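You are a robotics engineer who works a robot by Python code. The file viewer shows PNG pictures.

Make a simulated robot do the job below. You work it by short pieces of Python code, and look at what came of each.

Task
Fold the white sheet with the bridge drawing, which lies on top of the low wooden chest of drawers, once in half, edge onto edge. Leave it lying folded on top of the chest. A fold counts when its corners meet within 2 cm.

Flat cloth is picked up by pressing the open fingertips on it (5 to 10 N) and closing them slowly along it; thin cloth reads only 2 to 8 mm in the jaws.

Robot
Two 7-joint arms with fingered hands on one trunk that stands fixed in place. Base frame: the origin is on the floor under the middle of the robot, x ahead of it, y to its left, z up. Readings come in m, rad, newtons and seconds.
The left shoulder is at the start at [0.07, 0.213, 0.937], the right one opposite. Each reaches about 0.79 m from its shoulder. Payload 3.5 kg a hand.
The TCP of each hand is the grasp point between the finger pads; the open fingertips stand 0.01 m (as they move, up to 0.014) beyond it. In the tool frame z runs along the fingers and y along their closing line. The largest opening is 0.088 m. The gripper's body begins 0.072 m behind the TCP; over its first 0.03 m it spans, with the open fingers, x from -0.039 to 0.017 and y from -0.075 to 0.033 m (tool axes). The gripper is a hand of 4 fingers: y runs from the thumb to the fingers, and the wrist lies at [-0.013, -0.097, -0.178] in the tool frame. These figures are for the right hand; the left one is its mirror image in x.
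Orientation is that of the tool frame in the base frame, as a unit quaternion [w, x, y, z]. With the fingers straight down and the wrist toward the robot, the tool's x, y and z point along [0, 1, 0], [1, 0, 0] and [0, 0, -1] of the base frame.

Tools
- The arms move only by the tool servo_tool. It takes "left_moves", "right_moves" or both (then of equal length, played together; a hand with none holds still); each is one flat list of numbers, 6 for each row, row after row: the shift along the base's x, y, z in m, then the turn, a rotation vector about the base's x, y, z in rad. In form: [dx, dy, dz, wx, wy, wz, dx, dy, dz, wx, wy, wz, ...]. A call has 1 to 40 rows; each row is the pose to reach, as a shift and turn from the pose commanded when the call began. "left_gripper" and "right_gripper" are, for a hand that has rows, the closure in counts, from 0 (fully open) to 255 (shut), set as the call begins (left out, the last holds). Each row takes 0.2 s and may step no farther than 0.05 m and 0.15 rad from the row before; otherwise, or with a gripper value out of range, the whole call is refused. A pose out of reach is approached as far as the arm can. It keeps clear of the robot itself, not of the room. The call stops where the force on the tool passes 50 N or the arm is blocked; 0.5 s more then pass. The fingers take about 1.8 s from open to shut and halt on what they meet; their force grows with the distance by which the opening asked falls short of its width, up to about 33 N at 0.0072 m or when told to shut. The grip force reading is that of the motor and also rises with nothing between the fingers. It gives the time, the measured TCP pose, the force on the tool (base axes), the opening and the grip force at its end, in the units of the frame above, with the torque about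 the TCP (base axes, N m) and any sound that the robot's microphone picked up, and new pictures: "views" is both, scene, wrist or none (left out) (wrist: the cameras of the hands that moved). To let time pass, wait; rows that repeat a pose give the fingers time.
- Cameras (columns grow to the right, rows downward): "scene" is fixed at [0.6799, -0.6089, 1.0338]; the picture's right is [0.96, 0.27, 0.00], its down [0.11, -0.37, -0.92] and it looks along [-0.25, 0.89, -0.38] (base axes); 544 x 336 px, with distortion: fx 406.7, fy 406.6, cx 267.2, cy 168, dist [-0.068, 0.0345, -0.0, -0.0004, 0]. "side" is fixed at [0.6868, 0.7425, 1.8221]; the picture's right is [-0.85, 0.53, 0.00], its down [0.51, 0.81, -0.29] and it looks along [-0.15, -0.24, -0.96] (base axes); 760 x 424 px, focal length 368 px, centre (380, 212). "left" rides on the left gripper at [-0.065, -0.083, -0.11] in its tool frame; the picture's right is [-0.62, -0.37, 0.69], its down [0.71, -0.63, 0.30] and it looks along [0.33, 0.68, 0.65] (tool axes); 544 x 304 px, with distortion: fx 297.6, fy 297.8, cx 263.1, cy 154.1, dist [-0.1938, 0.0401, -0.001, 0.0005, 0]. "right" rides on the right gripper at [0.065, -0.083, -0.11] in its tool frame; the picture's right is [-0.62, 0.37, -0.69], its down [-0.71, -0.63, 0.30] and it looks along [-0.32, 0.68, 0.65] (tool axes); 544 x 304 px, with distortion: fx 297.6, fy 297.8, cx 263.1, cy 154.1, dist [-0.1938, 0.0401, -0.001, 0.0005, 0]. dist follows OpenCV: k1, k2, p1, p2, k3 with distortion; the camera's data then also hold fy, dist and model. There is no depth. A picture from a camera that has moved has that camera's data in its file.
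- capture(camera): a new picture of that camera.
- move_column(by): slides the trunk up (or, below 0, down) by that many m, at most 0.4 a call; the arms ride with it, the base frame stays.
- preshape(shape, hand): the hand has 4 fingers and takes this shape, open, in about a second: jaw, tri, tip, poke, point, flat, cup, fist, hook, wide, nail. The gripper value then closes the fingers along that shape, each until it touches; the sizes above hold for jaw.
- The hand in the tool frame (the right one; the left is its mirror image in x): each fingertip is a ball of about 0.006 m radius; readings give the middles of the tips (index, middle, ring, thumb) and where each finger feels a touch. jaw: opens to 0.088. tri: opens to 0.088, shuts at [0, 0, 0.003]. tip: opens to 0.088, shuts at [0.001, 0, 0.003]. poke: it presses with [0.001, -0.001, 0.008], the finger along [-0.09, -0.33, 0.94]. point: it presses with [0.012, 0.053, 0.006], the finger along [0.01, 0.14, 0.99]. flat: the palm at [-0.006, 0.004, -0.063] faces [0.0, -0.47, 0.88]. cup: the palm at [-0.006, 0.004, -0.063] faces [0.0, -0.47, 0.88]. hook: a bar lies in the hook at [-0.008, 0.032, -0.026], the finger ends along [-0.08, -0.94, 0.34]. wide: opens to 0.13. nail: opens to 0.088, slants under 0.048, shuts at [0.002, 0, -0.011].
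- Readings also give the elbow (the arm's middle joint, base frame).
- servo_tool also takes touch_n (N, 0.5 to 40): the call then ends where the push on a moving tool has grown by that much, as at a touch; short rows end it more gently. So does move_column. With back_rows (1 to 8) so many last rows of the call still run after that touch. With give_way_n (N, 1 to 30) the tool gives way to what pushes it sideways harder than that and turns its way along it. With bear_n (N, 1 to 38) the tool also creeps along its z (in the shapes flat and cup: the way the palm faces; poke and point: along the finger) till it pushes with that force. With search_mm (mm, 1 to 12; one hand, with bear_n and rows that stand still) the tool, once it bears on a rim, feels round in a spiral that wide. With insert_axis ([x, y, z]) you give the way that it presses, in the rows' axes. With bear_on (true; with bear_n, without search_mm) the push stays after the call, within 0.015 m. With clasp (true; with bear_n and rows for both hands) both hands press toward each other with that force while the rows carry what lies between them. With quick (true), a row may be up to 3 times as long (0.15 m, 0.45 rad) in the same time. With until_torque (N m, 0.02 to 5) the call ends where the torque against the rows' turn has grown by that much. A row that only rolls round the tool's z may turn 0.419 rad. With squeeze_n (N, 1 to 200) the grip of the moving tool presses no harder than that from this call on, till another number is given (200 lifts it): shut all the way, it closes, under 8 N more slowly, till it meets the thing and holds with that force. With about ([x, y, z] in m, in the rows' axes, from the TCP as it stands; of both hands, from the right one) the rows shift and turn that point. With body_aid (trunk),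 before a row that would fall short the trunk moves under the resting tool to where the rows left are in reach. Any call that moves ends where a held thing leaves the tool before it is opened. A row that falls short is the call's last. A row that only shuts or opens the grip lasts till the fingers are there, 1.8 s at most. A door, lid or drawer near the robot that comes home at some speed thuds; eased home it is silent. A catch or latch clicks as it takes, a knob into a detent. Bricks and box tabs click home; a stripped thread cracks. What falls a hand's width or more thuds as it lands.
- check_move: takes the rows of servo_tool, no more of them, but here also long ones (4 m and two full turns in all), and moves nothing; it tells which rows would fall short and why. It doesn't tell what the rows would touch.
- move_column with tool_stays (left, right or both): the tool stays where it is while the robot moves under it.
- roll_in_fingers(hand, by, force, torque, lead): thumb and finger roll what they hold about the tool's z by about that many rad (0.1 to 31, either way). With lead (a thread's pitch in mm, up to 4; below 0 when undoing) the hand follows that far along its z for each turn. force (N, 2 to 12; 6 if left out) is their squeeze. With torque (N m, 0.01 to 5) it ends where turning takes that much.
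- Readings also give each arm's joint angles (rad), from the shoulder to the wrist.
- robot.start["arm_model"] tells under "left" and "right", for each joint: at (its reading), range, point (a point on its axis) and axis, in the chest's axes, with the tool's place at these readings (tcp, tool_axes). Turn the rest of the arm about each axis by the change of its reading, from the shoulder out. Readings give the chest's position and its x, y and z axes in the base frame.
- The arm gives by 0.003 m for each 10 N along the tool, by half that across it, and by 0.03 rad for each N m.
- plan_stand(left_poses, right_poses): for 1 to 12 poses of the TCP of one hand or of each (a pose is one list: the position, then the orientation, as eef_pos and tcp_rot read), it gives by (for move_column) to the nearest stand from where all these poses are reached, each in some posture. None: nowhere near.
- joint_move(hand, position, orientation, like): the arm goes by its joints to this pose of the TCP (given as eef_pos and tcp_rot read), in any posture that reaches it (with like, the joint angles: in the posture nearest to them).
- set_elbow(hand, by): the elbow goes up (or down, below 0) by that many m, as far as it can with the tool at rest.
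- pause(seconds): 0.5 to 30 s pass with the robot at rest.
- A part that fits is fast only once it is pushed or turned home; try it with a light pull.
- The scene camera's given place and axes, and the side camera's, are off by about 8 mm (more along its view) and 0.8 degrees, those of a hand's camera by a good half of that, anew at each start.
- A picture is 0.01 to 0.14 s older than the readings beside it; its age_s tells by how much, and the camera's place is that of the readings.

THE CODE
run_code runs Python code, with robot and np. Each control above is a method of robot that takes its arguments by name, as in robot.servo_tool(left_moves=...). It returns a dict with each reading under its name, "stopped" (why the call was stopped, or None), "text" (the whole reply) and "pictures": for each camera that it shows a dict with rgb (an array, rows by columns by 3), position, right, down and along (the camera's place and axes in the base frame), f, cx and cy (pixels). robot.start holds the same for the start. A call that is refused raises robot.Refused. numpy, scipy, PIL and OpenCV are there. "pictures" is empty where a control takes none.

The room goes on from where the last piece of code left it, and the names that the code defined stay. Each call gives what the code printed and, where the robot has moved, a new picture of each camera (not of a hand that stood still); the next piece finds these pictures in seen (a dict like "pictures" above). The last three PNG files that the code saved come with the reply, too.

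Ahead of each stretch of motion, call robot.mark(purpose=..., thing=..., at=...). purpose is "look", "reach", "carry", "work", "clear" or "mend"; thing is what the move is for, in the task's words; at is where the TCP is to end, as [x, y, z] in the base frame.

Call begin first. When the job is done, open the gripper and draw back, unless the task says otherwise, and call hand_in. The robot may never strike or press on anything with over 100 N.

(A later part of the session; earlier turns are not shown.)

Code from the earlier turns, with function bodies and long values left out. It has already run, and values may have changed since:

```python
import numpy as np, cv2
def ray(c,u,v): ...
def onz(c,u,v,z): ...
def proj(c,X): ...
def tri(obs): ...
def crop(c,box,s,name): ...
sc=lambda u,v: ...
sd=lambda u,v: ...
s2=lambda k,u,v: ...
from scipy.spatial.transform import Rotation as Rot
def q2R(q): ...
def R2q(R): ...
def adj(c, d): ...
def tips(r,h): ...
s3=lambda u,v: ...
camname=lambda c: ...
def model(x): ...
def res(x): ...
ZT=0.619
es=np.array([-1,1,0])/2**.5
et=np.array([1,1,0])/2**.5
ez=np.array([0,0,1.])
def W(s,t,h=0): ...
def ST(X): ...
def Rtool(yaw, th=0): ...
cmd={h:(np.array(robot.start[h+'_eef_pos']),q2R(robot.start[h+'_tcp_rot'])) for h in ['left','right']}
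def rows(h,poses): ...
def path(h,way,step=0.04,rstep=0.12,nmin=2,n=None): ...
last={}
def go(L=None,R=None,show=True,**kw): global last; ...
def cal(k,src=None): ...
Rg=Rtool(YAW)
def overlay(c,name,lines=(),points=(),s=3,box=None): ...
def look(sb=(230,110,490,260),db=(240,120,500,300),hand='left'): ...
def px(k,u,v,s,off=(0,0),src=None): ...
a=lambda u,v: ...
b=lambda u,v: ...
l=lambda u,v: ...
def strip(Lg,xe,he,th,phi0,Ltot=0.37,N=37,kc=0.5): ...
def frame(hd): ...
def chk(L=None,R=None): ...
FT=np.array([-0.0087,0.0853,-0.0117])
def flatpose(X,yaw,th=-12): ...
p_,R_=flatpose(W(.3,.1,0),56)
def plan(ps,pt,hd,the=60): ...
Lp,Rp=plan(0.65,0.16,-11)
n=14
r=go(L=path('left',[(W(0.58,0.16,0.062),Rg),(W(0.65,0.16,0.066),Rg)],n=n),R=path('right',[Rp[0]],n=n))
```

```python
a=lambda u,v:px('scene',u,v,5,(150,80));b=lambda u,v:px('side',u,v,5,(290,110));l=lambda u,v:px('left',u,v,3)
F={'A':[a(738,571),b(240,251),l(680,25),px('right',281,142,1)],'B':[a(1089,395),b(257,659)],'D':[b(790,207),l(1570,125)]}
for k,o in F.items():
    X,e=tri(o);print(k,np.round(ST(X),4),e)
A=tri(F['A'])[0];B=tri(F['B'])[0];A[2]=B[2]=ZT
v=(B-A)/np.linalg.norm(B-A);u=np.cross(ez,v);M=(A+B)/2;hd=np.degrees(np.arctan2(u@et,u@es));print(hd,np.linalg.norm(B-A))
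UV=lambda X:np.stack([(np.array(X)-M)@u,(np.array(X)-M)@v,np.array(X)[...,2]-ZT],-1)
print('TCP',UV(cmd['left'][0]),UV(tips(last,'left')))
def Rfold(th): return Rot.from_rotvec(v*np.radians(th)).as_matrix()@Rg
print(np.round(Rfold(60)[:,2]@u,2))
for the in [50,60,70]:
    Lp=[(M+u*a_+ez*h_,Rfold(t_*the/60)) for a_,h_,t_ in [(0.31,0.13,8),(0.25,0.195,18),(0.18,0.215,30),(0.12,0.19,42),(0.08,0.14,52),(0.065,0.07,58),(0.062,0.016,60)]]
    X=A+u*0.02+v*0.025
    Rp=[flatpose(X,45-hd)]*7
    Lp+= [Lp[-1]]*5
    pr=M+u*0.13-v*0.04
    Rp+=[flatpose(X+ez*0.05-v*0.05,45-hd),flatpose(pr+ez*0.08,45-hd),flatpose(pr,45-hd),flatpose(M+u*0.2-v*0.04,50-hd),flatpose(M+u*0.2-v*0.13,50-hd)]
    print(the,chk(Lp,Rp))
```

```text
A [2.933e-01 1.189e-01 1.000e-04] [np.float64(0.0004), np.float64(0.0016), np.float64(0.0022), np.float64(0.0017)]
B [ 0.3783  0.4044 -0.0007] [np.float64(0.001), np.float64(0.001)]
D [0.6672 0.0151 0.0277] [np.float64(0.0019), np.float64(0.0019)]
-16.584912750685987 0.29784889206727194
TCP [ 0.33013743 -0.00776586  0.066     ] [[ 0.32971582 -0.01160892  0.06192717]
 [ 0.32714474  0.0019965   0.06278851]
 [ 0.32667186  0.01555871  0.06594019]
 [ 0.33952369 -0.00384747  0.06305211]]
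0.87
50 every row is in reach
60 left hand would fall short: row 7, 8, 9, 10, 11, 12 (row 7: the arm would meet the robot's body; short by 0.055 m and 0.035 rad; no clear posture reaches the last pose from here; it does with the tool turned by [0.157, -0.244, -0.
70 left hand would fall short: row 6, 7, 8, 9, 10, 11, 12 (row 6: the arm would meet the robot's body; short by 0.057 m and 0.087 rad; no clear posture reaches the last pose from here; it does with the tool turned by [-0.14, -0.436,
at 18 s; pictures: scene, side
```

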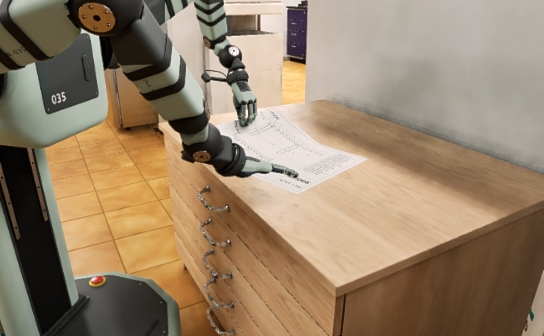

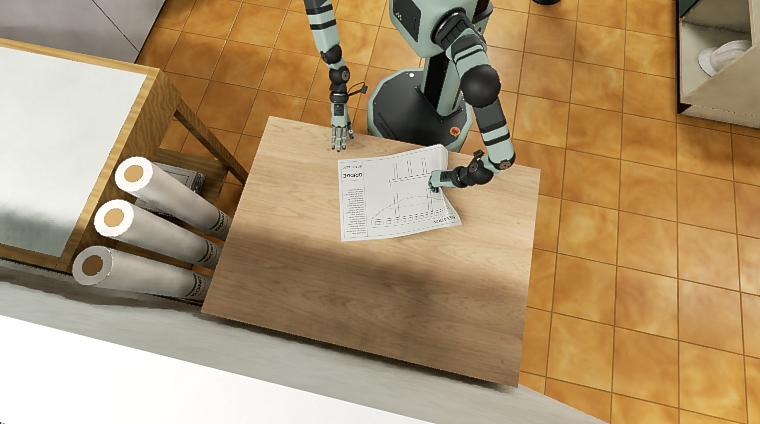

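```python
FT=np.array([-0.0085,0.0895,-0.0169])
Xp=A+u*0.022+v*0.028
pin=flatpose(Xp+ez*0.004,45-hd)
robot.mark(purpose='reach',thing='white sheet with the bridge drawing',at=[float(q) for q in pin[0]])
r=go(R=path('right',[(pin[0]+ez*0.02-v*0.004,pin[1]),pin],step=0.02),show=False)
print(np.round(UV(tips(r,'right')),4),r['right_ft_force'])
r=go(R=[cmd['right']]*4,bear_n=3.5,bear_on=True,insert_axis=[0,0,-1])
print(np.round(UV(tips(r,'right')),4))
```

```text
[[ 0.0397 -0.1308  0.0144]
 [ 0.0211 -0.1219  0.0133]
 [ 0.0024 -0.131   0.0158]
 [ 0.0653 -0.1665  0.0246]] [0.1, 0.7, -0.4]
right st [ 0.3056  0.0539 -0.0284] tips [[0.3376, 0.1227, 0.0084], [0.3223, 0.1369, 0.0077], [0.3018, 0.1331, 0.0098], [0.3519, 0.0812, 0.0186]]
time: 21.5
left_eef_pos: [0.2977, 0.4712, 0.6849]
left_tcp_rot: [0.002, 0.919, 0.393, 0.0]
left_ft_force: [0.1, 0.1, 0.3]
left_mean force: [0.04, -0.06, -0.09]
left_wrist_torque: [0.02, 0.02, 0.03]
left_width: 0.0
left_grasp_force: 15.6
left_shape: jaw
left_fingertips: [[-0.004, 0.0032, 0.0039], [0.0098, 0.0021, 0.003], [0.023, -0.001, -0.0002], [0.0009, -0.0083, 0.0027]]
left_joint angles: [2.45, 0.677, -1.154, 1.883, -1.129, -0.438, -1.539]
left_elbow: [0.2143, 0.4196, 1.0935]
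right_eef_pos: [0.4675, 0.1508, 0.5906]
right_tcp_rot: [0.053, 0.247, 0.963, 0.095]
right_ft_force: [0.4, 0.0, 0.3]
right_mean force: [0.09, -0.21, -0.02]
right_still pressing with: 3.5
right_wrist_torque: [0.04, 0.0, -0.01]
right_width: 0.0
right_grasp_force: 0.1
right_shape: flat
right_fingertips: [[0.0099, 0.0811, -0.0209], [-0.0087, 0.09, -0.0172], [-0.0274, 0.0812, -0.0202], [0.0344, 0.0483, -0.0397]]
right_joint angles: [1.801, -0.19, 0.6, 1.567, -0.077, 0.363, -0.939]
right_elbow: [0.3555, -0.1397, 0.9799]
right joints allow a turn about the tool's z of: [1.396, -1.571]
trunk travel left (down, up): [-0.5, 0.34]
chest position: [0.0029, 0.0017, 0.9368]
chest axes: [[1.0, 0.0, -0.0027], [0.0, 1.0, -0.0022], [0.0027, 0.0022, 1.0]]
[[ 0.0414 -0.1327  0.0084]
 [ 0.0226 -0.1235  0.0077]
 [ 0.0041 -0.1329  0.0098]
 [ 0.0669 -0.1684  0.0186]]
at 22 s; pictures: scene, right, side
```

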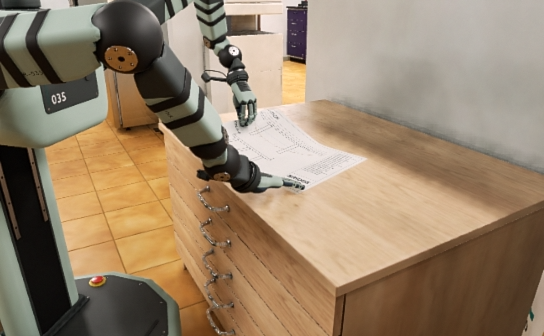

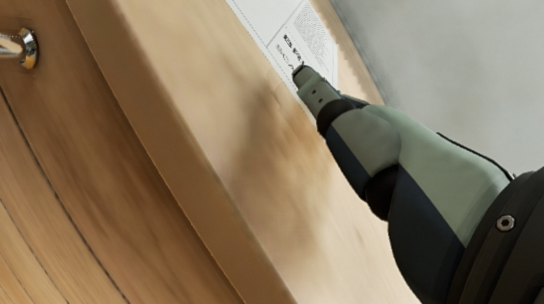

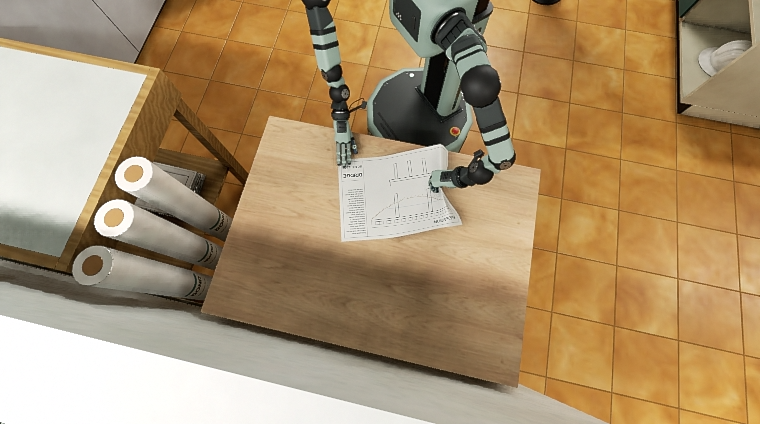

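```python
V0=-0.006
def LP(a_,h_,th,dv=V0): return (M+u*a_+v*dv+ez*h_,Rfold(th))
robot.mark(purpose='work',thing='white sheet with the bridge drawing',at=[float(q) for q in LP(0.066,0.025,50)[0]])
r=go(L=path('left',[LP(0.298,0.125,8),LP(0.245,0.18,18),LP(0.18,0.195,30),LP(0.135,0.175,38)],step=0.018))
```

```text
left st [0.4639 0.2168 0.1741] tips [[0.4633, 0.212, 0.1698], [0.4655, 0.2262, 0.1698], [0.4663, 0.2395, 0.171], [0.4722, 0.2175, 0.1767]]
time: 25.6
left_eef_pos: [0.4708, 0.3779, 0.7931]
left_tcp_rot: [-0.254, 0.87, 0.371, -0.204]
left_ft_force: [0.0, 0.3, 0.3]
left_wrist_torque: [0.01, 0.02, -0.02]
left_width: 0.0
left_grasp_force: 15.1
left_shape: jaw
left_fingertips: [[-0.004, 0.0032, 0.0039], [0.0101, 0.0009, 0.0027], [0.023, -0.001, -0.0002], [0.0009, -0.0083, 0.0027]]
left_joint angles: [2.299, 0.169, -0.614, 1.29, -0.883, -1.049, -0.501]
left_elbow: [0.299, 0.2777, 1.1104]
right_eef_pos: [0.4703, 0.1523, 0.5893]
right_tcp_rot: [0.054, 0.248, 0.962, 0.1]
right_ft_force: [0.4, 0.4, 3.7]
right_still pressing with: 3.5
right_wrist_torque: [0.27, -0.18, 0.02]
right_width: 0.0
right_grasp_force: 0.1
right_shape: flat
right_fingertips: [[0.0105, 0.0823, -0.0225], [-0.0088, 0.089, -0.0158], [-0.0274, 0.0812, -0.0202], [0.0344, 0.0483, -0.0397]]
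right_touch: [-, [-0.0074, 0.0877, -0.0113], -, -]
right_joint angles: [1.792, -0.192, 0.597, 1.562, -0.093, 0.374, -0.948]
right_elbow: [0.3546, -0.1369, 0.9769]
left joints allow a turn about the tool's z of: [0.349, -0.873]
trunk travel left (down, up): [-0.5, 0.34]
chest position: [0.0038, 0.0007, 0.9375]
chest axes: [[1.0, 0.0, -0.0033], [0.0, 1.0, -0.0015], [0.0033, 0.0015, 1.0]]
at 26 s; pictures: scene, left, side
```

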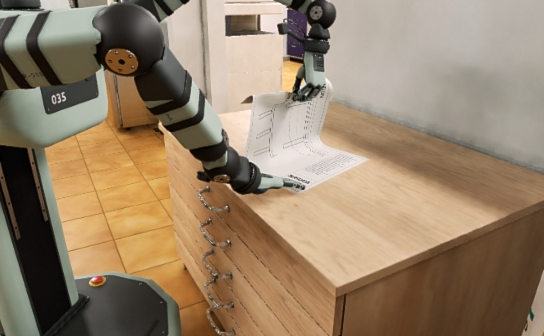

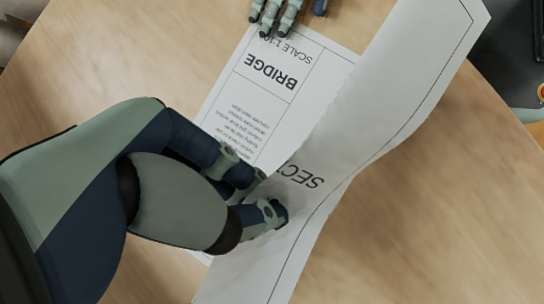

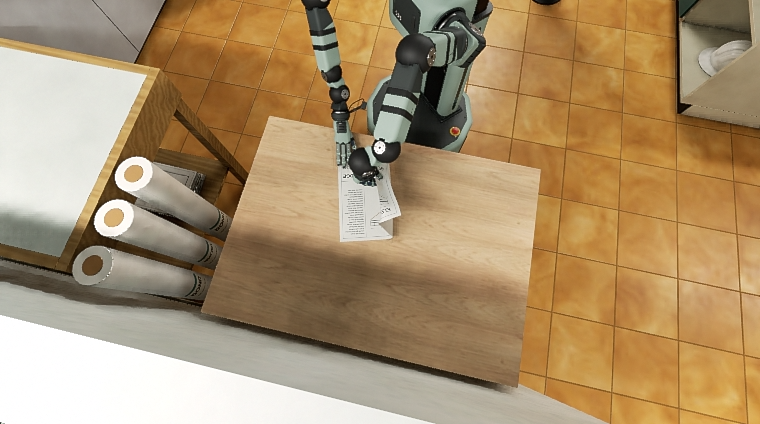

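```python
def look(sb=(170,50,430,220),db=(290,110,510,270),hand='left'):
    crop(seen['scene'],sb,5,'v_scene.png');crop(seen['side'],db,5,'v_side.png')
    if hand: crop(seen[hand],(0,0,544,304),3,'v_hand.png')
look()
```

```text
at 26 s; pictures: v_scene.png, v_side.png, v_hand.png
```

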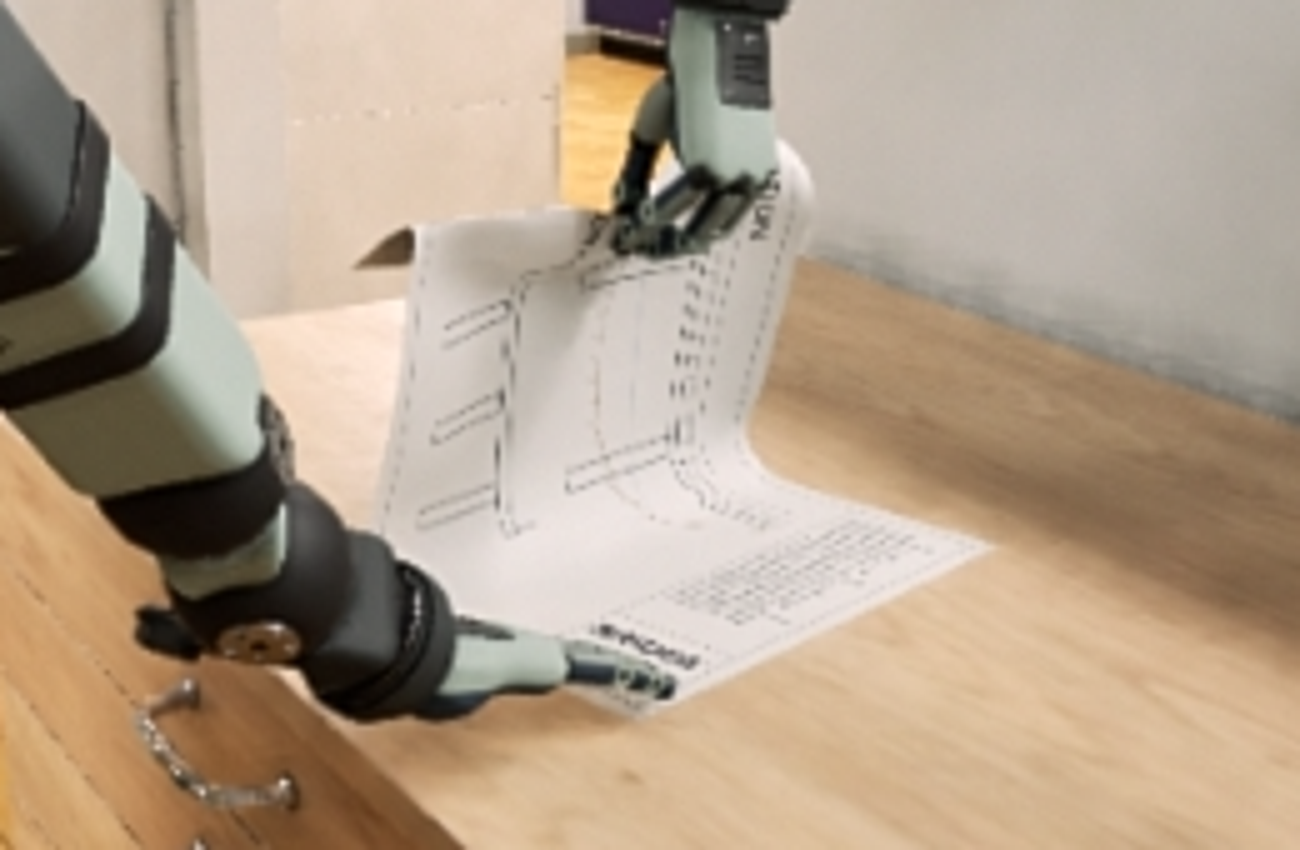

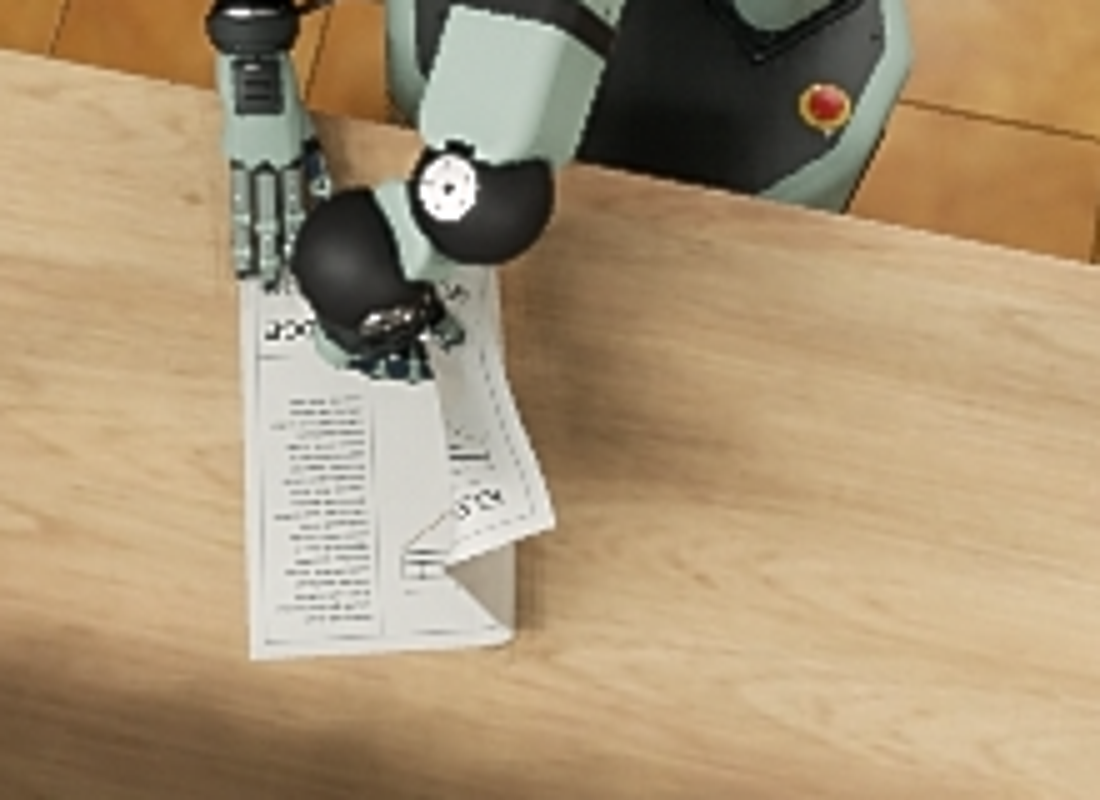

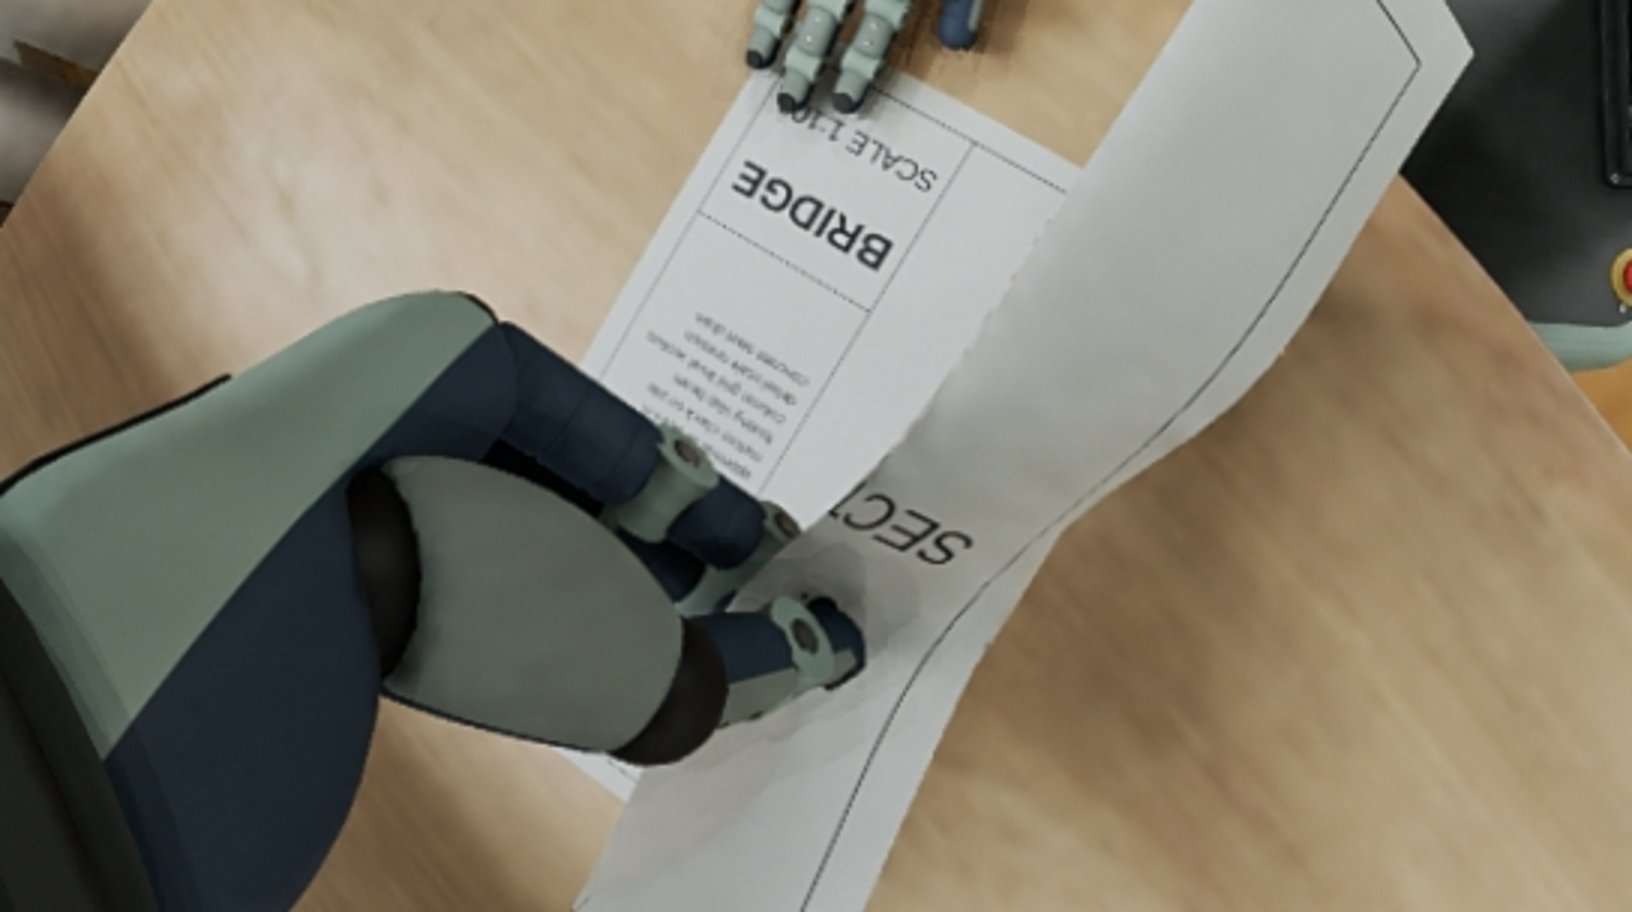

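```python
a=lambda u,v:px('scene',u,v,5,(170,50));b=lambda u,v:px('side',u,v,5,(290,110));l=lambda u,v:px('left',u,v,3)
F={'B':[a(996,547),b(251,659)],'D':[a(353,267),l(1473,53)],'ridgeF':[a(781,138),b(445,567)],'C':[a(812,222),b(556,525)],'bendF':[a(746,435),b(514,636)]}
for k,o in F.items():
    X,e=tri(o);print(k,np.round(UV(X),4),e)
print('A',UV(onz(*a(640,717),ZT)))
o,d=ray(*a(414,226));X=o+d*((A-o)@v)/(d@v);print('ridgeN',UV(X))
o,d=ray(*a(378,530));X=o+d*((A-o)@v)/(d@v);print('near',UV(X))
for uv in [(996,547),(900,521),(820,497),(770,475),(750,452),(744,425),(755,385),(770,335),(790,270),(800,200),(781,138)]:
    o,d=ray(*a(*uv));X=o+d*((B-o)@v)/(d@v);print(np.round(UV(X),3))
print(UV(cmd['left'][0]))
```

```text
B [-0.0042  0.1488 -0.0006] [np.float64(0.0008), np.float64(0.0008)]
D [ 0.185  -0.1462  0.1746] [np.float64(0.0008), np.float64(0.0008)]
ridgeF [0.1361 0.1423 0.2012] [np.float64(0.0114), np.float64(0.0114)]
C [0.1648 0.1382 0.1619] [np.float64(0.0349), np.float64(0.0349)]
bendF [0.1704 0.1511 0.0219] [np.float64(0.0002), np.float64(0.0002)]
A [ 0.0017311  -0.14484814  0.        ]
ridgeN [ 0.13900774 -0.14892445  0.2014592 ]
near [ 0.1678879  -0.14892445  0.04612599]
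[-0.003  0.149 -0.001]
[ 0.059  0.149 -0.002]
[ 0.114  0.149 -0.002]
[0.15  0.149 0.002]
[0.166 0.149 0.013]
[0.171 0.149 0.029]
[0.164 0.149 0.055]
[0.155 0.149 0.087]
[0.144 0.149 0.127]
[0.14  0.149 0.168]
[0.155 0.149 0.2  ]
[ 0.135 -0.006  0.175]
at 26 s; pictures: none, as the robot has not moved
```

```python
r=go(L=path('left',[LP(0.095,0.13,45),LP(0.073,0.08,49),LP(0.068,0.035,50)],step=0.014))
```

```text
left st [0.4013 0.2368 0.033 ] tips [[0.4015, 0.2318, 0.0289], [0.4034, 0.2457, 0.0281], [0.4044, 0.2593, 0.0292], [0.4075, 0.2369, 0.0367]]
time: 29.1
left_eef_pos: [0.5292, 0.3478, 0.652]
left_tcp_rot: [-0.329, 0.834, 0.356, -0.263]
left_ft_force: [0.7, -0.3, -0.5]
left_wrist_torque: [0.0, 0.0, 0.0]
left_width: 0.0
left_grasp_force: 14.8
left_shape: jaw
left_fingertips: [[-0.004, 0.0032, 0.0039], [0.0099, 0.0015, 0.0027], [0.023, -0.001, -0.0002], [0.0, -0.0069, 0.0022]]
left_joint angles: [1.717, 0.243, -0.227, 0.637, -0.583, -1.325, -0.443]
left_elbow: [0.356, 0.2897, 0.9497]
right_eef_pos: [0.4699, 0.1515, 0.5891]
right_tcp_rot: [0.054, 0.248, 0.962, 0.099]
right_ft_force: [0.4, -0.7, 3.9]
right_still pressing with: 3.5
right_wrist_torque: [0.27, -0.19, 0.0]
right_width: 0.0
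right_grasp_force: 0.1
right_shape: flat
right_fingertips: [[0.0105, 0.0823, -0.0225], [-0.0088, 0.089, -0.0158], [-0.0274, 0.0812, -0.0202], [0.0344, 0.0483, -0.0397]]
right_touch: [-, [-0.0089, 0.0875, -0.0113], -, -]
right_joint angles: [1.794, -0.192, 0.597, 1.566, -0.089, 0.375, -0.946]
right_elbow: [0.3546, -0.1369, 0.9769]
left joints allow a turn about the tool's z of: [0.175, -2.269]
trunk travel left (down, up): [-0.5, 0.34]
chest position: [0.0041, 0.0005, 0.9375]
chest axes: [[1.0, 0.0, -0.0036], [0.0, 1.0, -0.0012], [0.0036, 0.0012, 1.0]]
at 29 s; pictures: scene, left, side
```

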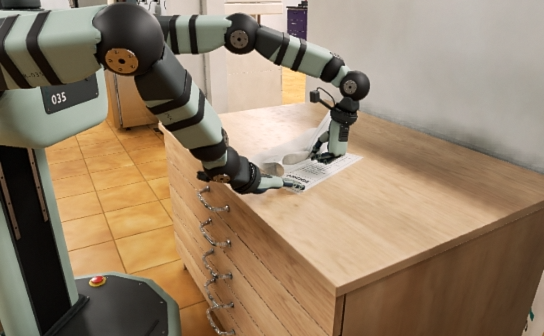

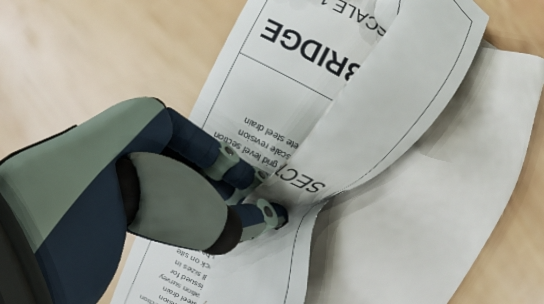

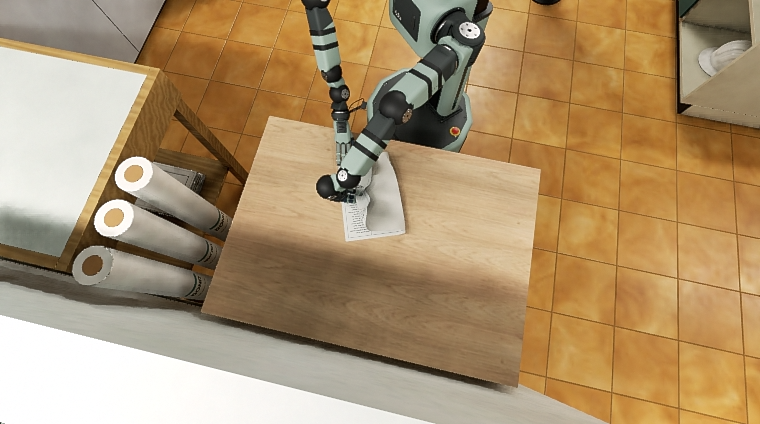

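```python
look()
```

```text
at 29 s; pictures: v_scene.png, v_side.png, v_hand.png
```

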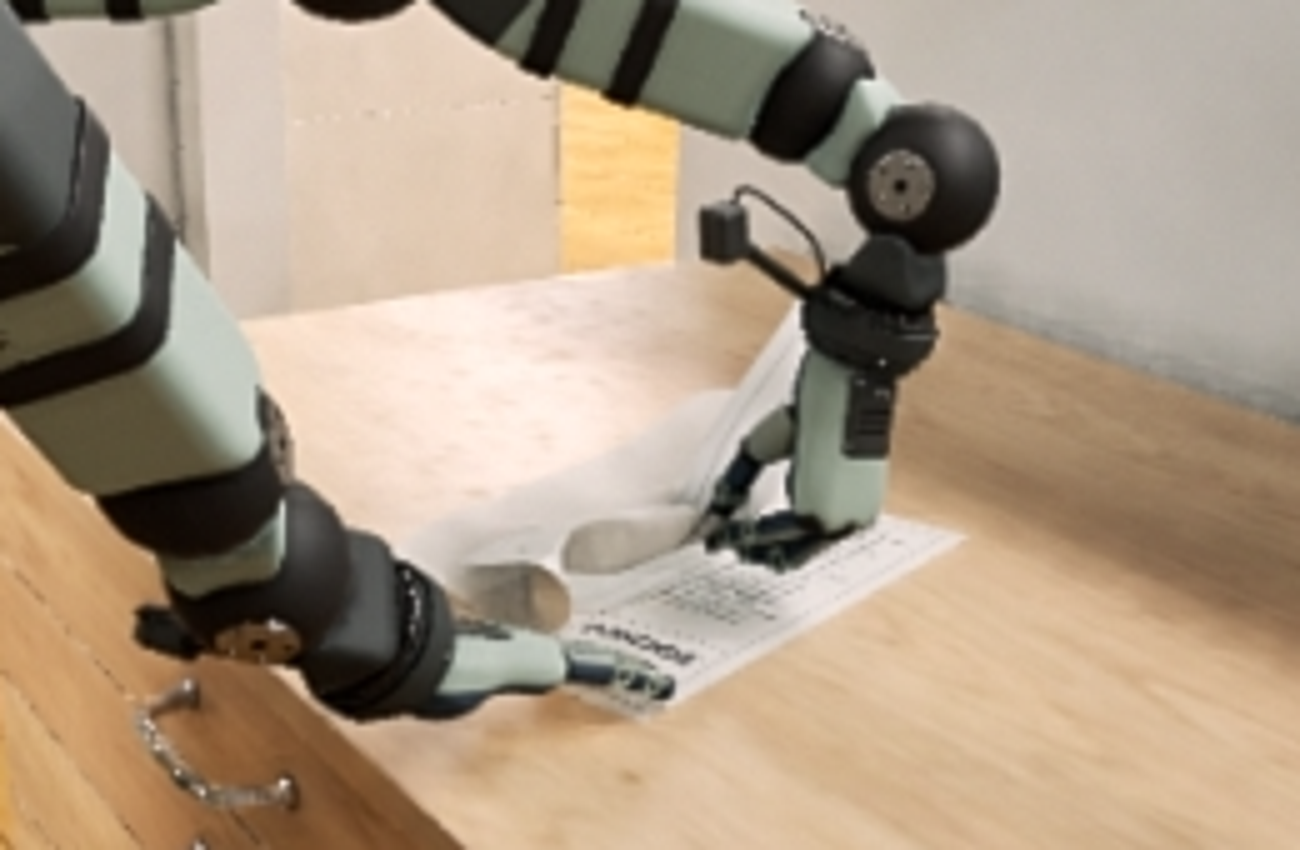

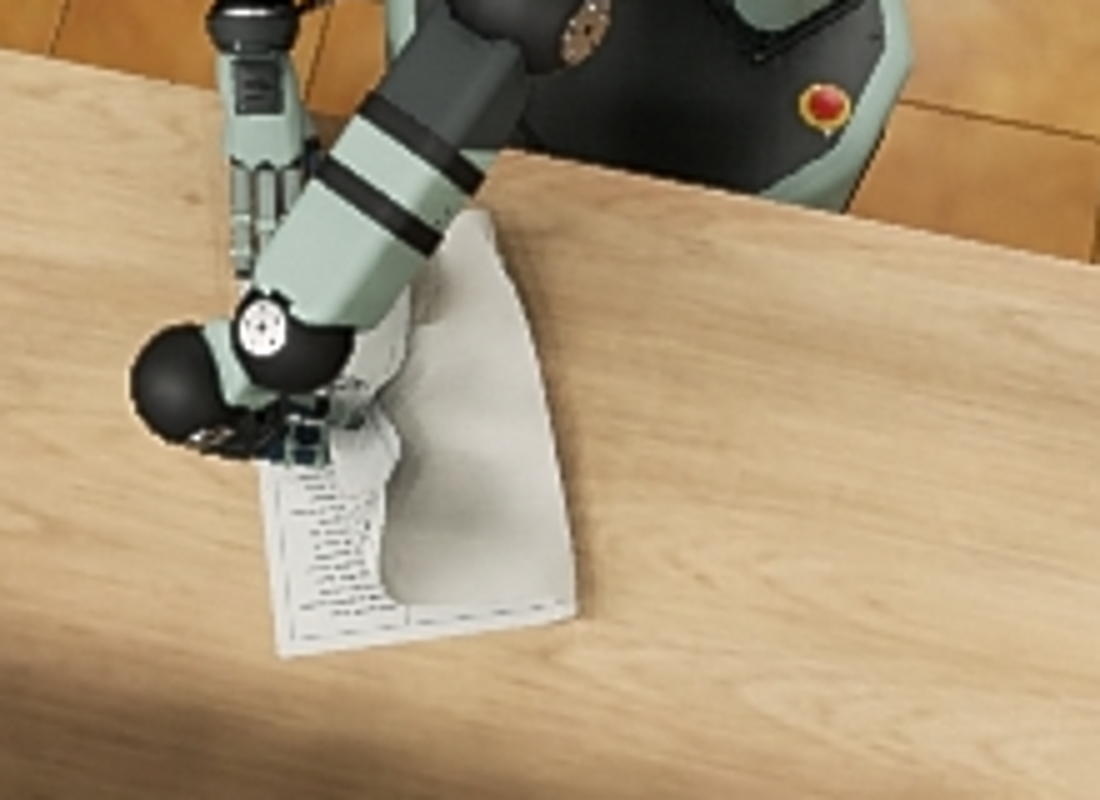

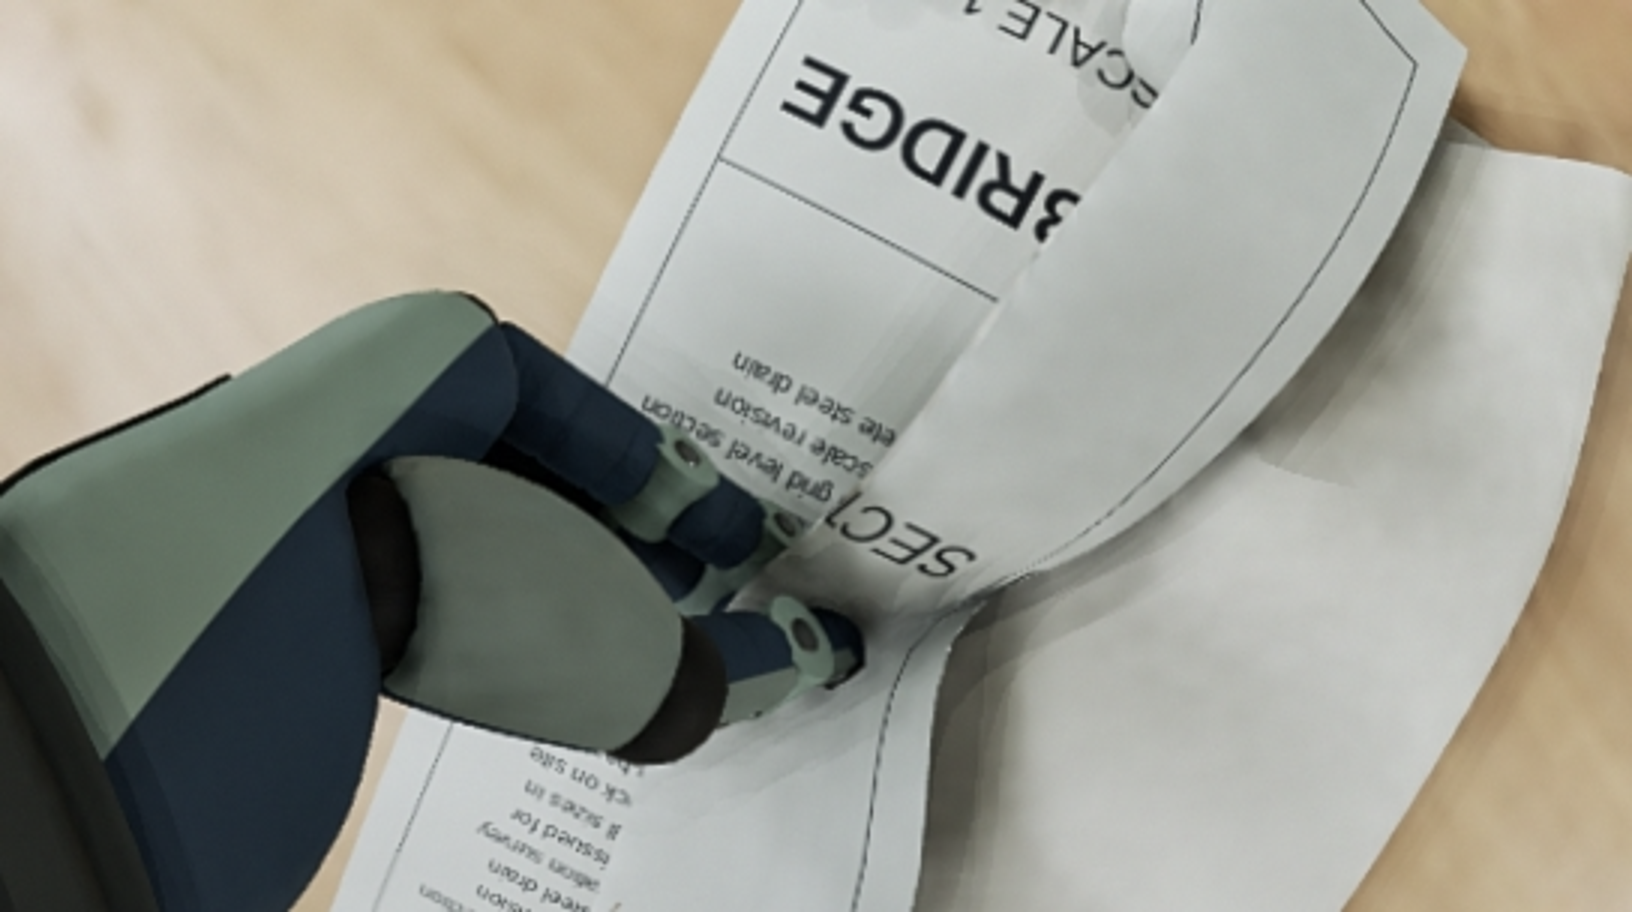

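```python
F={'B':[a(968,538),b(280,658)],'foldF':[a(700,394),b(577,610)],'ridgeF':[a(802,296),b(388,597)],'D':[a(450,568),l(1468,48)],'foldN':[a(400,540),b(482,210),l(1631,172)]}
for k,o in F.items():
    X,e=tri(o);print(k,np.round(UV(X),4),e)
print('A',UV(onz(*a(642,717),ZT)))
for uv in [(742,0),(650,185),(566,355),(405,712),(335,905)]: print('AB edge',np.round(UV(onz(*l(*uv),ZT+0.001)),4))
for uv in [(280,658),(400,644),(500,630),(570,620)]: print('far edge',np.round(UV(onz(*b(*uv),ZT+0.001)),4))
for uv in [(490,225),(520,300),(545,400),(565,500),(577,600)]: print('fold',np.round(UV(onz(*b(*uv),ZT+0.015)),4))
print(np.round(UV(tips(last,'left')),4))
crop(seen['scene'],(225,95,375,200),9,'v1.png');crop(seen['side'],(325,140,425,250),10,'v2.png')
```

```text
B [ 0.0147  0.1497 -0.0007] [np.float64(0.0003), np.float64(0.0003)]
foldF [0.2074 0.1445 0.042 ] [np.float64(0.0049), np.float64(0.0049)]
ridgeF [0.1049 0.1343 0.1192] [np.float64(0.0159), np.float64(0.0159)]
D [ 0.1191 -0.1481  0.0399] [np.float64(0.0004), np.float64(0.0004)]
foldN [ 0.1634 -0.1461  0.0411] [np.float64(0.0056), np.float64(0.0082), np.float64(0.0057)]
A [ 0.00108529 -0.1442259   0.        ]
AB edge [ 0.0011 -0.0985  0.001 ]
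AB edge [ 0.004  -0.0569  0.001 ]
AB edge [ 0.0057 -0.0186  0.001 ]
AB edge [0.0097 0.0712 0.001 ]
AB edge [0.0142 0.1324 0.001 ]
far edge [0.0146 0.1502 0.001 ]
far edge [0.0949 0.1465 0.001 ]
far edge [0.1621 0.1418 0.001 ]
far edge [0.2094 0.1383 0.001 ]
fold [ 0.1775 -0.1475  0.015 ]
fold [ 0.194  -0.0889  0.015 ]
fold [ 0.205  -0.0138  0.015 ]
fold [0.2124 0.0587 0.015 ]
fold [0.2142 0.1284 0.015 ]
[[ 0.0715 -0.0099  0.0289]
 [ 0.0693  0.004   0.0281]
 [ 0.0664  0.0173  0.0292]
 [ 0.0758 -0.0033  0.0367]]
at 29 s; pictures: v1.png, v2.png
```

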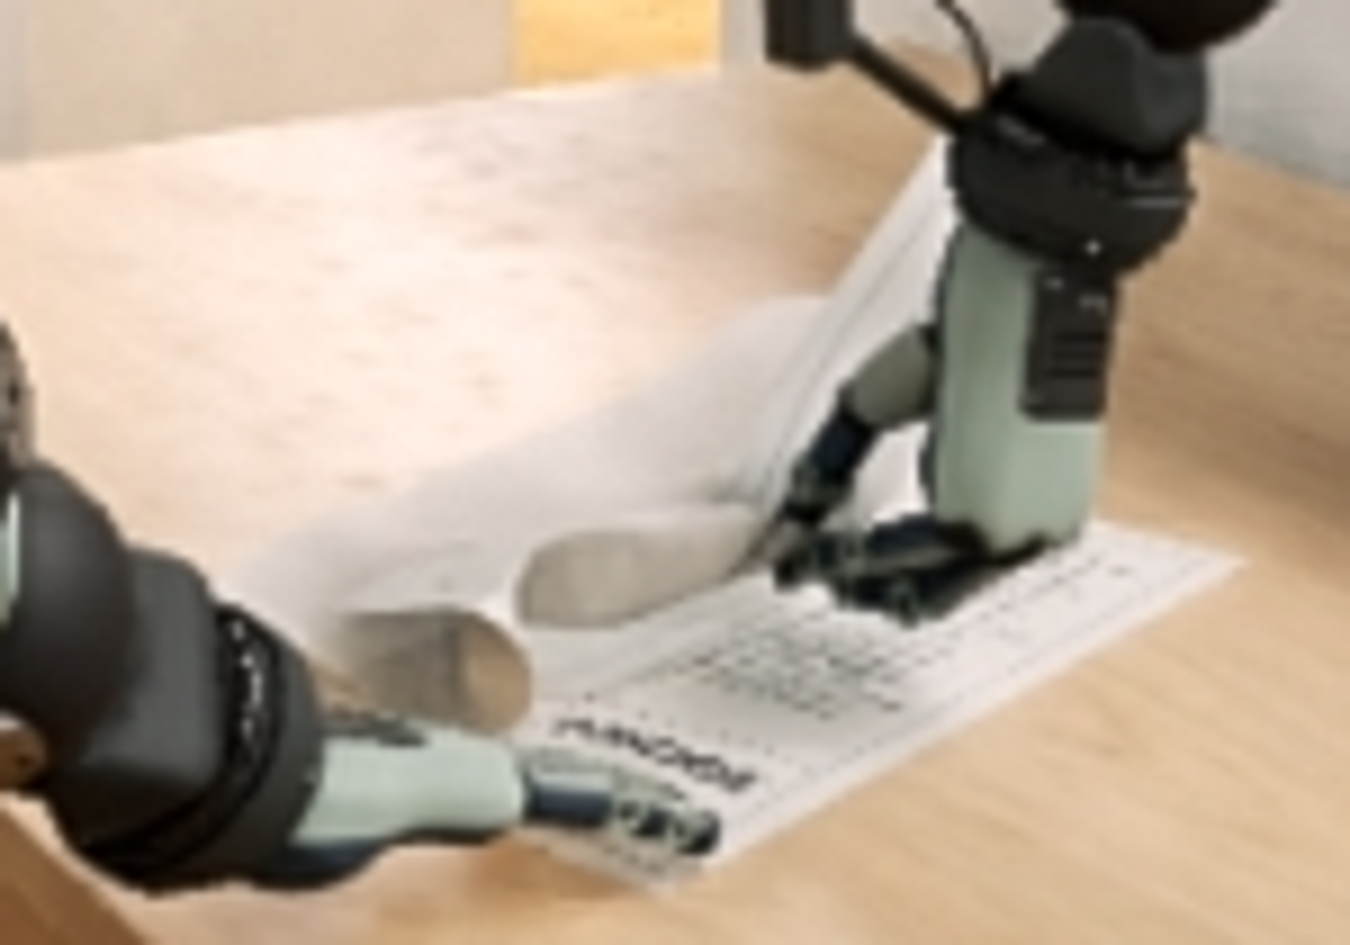

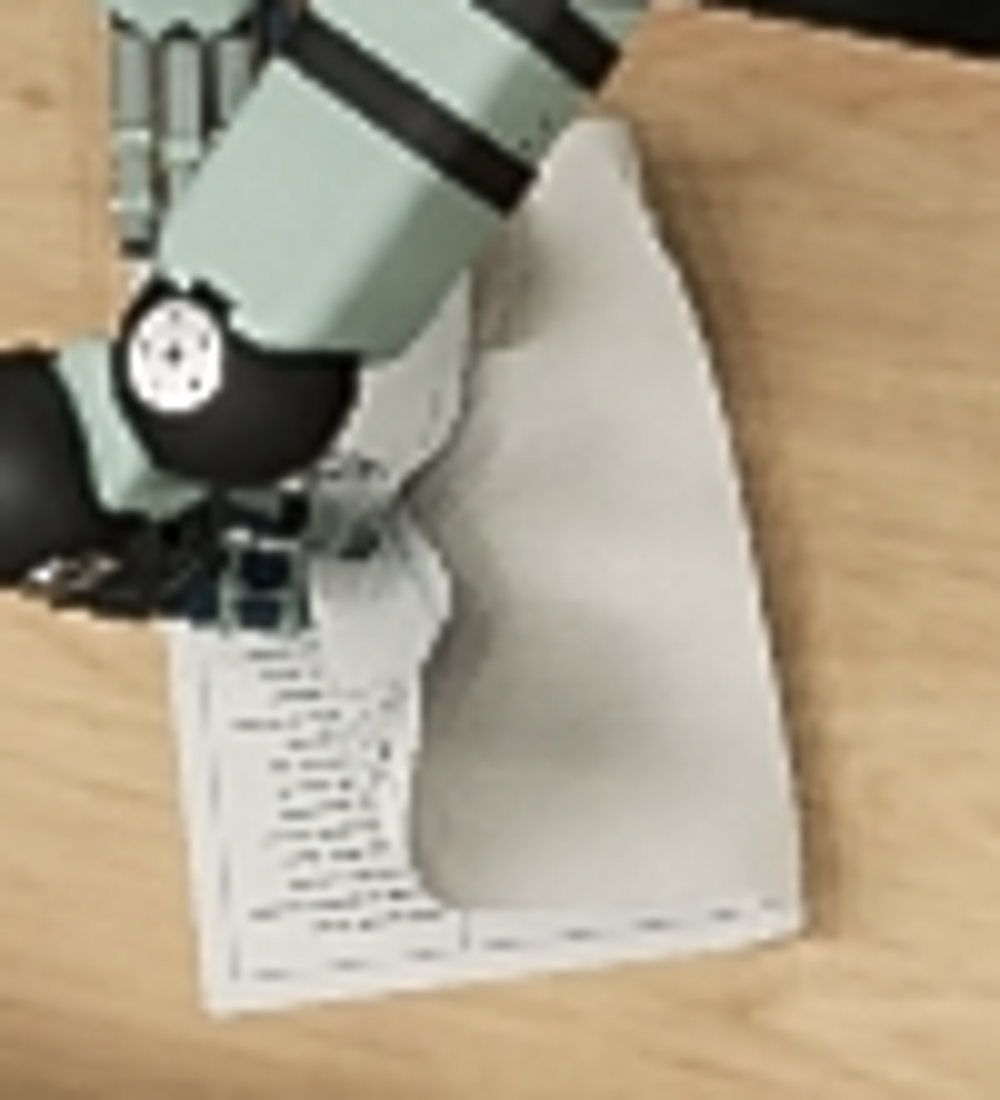

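```python
def LF(a_,h_,th,yo=0.05,dv=V0):
    R=Rfold(th);f=R@np.array([0,yo,0.003]);f=f-v*(f@v)
    return (M+u*a_+v*dv+ez*h_-f,R)
op=[LF(0.069-0.007*k,0.029-0.007*k,50,0.004+0.046*k) for k in np.linspace(0,1,10)[1:]]
wd=[LF(0.02,0.02,40),LF(-0.03,0.022,28),LF(-0.065,0.05,16),LF(-0.06,0.10,8)]
print([np.round(UV(p[0]),3).tolist() for p in op+wd])
c=chk(op+wd);print(c)
if 'every row' in c:
    robot.mark(purpose='clear',thing='white sheet with the bridge drawing',at=[float(q) for q in wd[-1][0]])
    r=go(L=op,left_gripper=0);print(np.round(UV(tips(r,'left')),4))
```

```text
[[0.072, -0.006, 0.037], [0.074, -0.006, 0.04], [0.076, -0.006, 0.043], [0.079, -0.006, 0.046], [0.081, -0.006, 0.049], [0.084, -0.006, 0.052], [0.086, -0.006, 0.055], [0.088, -0.006, 0.058], [0.091, -0.006, 0.061], [0.055, -0.006, 0.053], [0.011, -0.006, 0.047], [-0.019, -0.006, 0.066], [-0.013, -0.006, 0.11]]
every row is in reach
left st [0.4221 0.2292 0.0584] tips [[0.3888, 0.22, 0.0215], [0.3923, 0.2332, 0.0176], [0.3898, 0.2474, 0.0159], [0.457, 0.2322, 0.0939]]
time: 31.3
left_eef_pos: [0.5091, 0.3572, 0.6774]
left_tcp_rot: [-0.331, 0.835, 0.352, -0.263]
left_ft_force: [-0.5, -0.3, 0.5]
left_wrist_torque: [-0.01, 0.03, 0.03]
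left_width: 0.0812
left_grasp_force: 0.0
left_shape: jaw
left_fingertips: [[-0.0049, 0.0503, 0.0012], [0.0091, 0.0498, 0.0034], [0.023, 0.0515, -0.0004], [-0.0008, -0.0498, 0.0022]]
left_joint angles: [1.866, 0.211, -0.361, 0.859, -0.684, -1.229, -0.422]
left_elbow: [0.3547, 0.2874, 0.9935]
right_eef_pos: [0.4698, 0.1512, 0.5892]
right_tcp_rot: [0.053, 0.248, 0.962, 0.098]
right_ft_force: [0.2, 1.1, 3.1]
right_still pressing with: 3.5
right_wrist_torque: [0.22, -0.11, -0.02]
right_width: 0.0809
right_grasp_force: 0.0
right_shape: flat
right_fingertips: [[0.0102, 0.0808, -0.0214], [-0.0092, 0.0888, -0.0163], [-0.0274, 0.0812, -0.0202], [0.0344, 0.0483, -0.0397]]
right_touch: [-, [-0.008, 0.0888, -0.0106], -, -]
right_joint angles: [1.796, -0.192, 0.599, 1.566, -0.087, 0.372, -0.944]
right_elbow: [0.3555, -0.1419, 0.98]
left joints allow a turn about the tool's z of: [0.175, -1.222]
trunk travel left (down, up): [-0.5, 0.34]
chest position: [0.0041, 0.0004, 0.9375]
chest axes: [[1.0, 0.0, -0.0036], [0.0, 1.0, -0.0012], [0.0036, 0.0012, 1.0]]
[[ 0.0627 -0.0248  0.0215]
 [ 0.0622 -0.0112  0.0176]
 [ 0.0558  0.0017  0.0159]
 [ 0.1246  0.0063  0.0939]]
at 31 s; pictures: scene, right, left, side
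```

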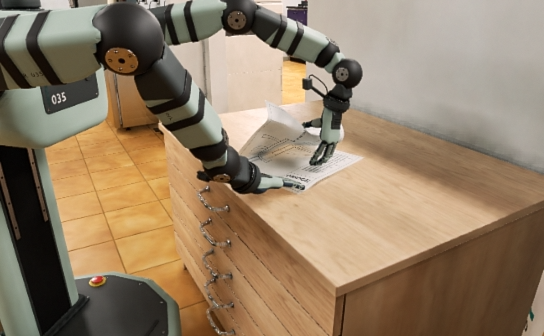

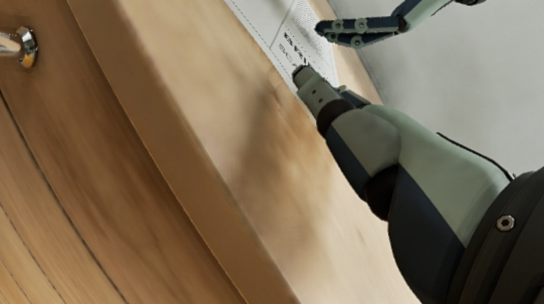

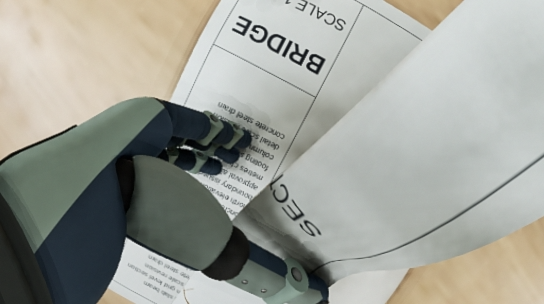

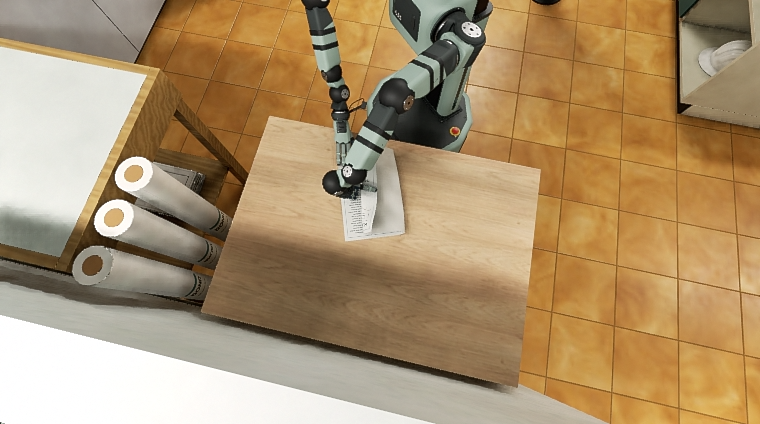

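```python
def look2(hand='left'):
    crop(seen['scene'],(215,95,385,210),8,'v1.png');crop(seen['side'],(315,135,425,255),9,'v2.png')
    if hand: crop(seen[hand],(0,0,544,304),3,'v_hand.png')
look2()
```

```text
at 31 s; pictures: v1.png, v2.png, v_hand.png
```

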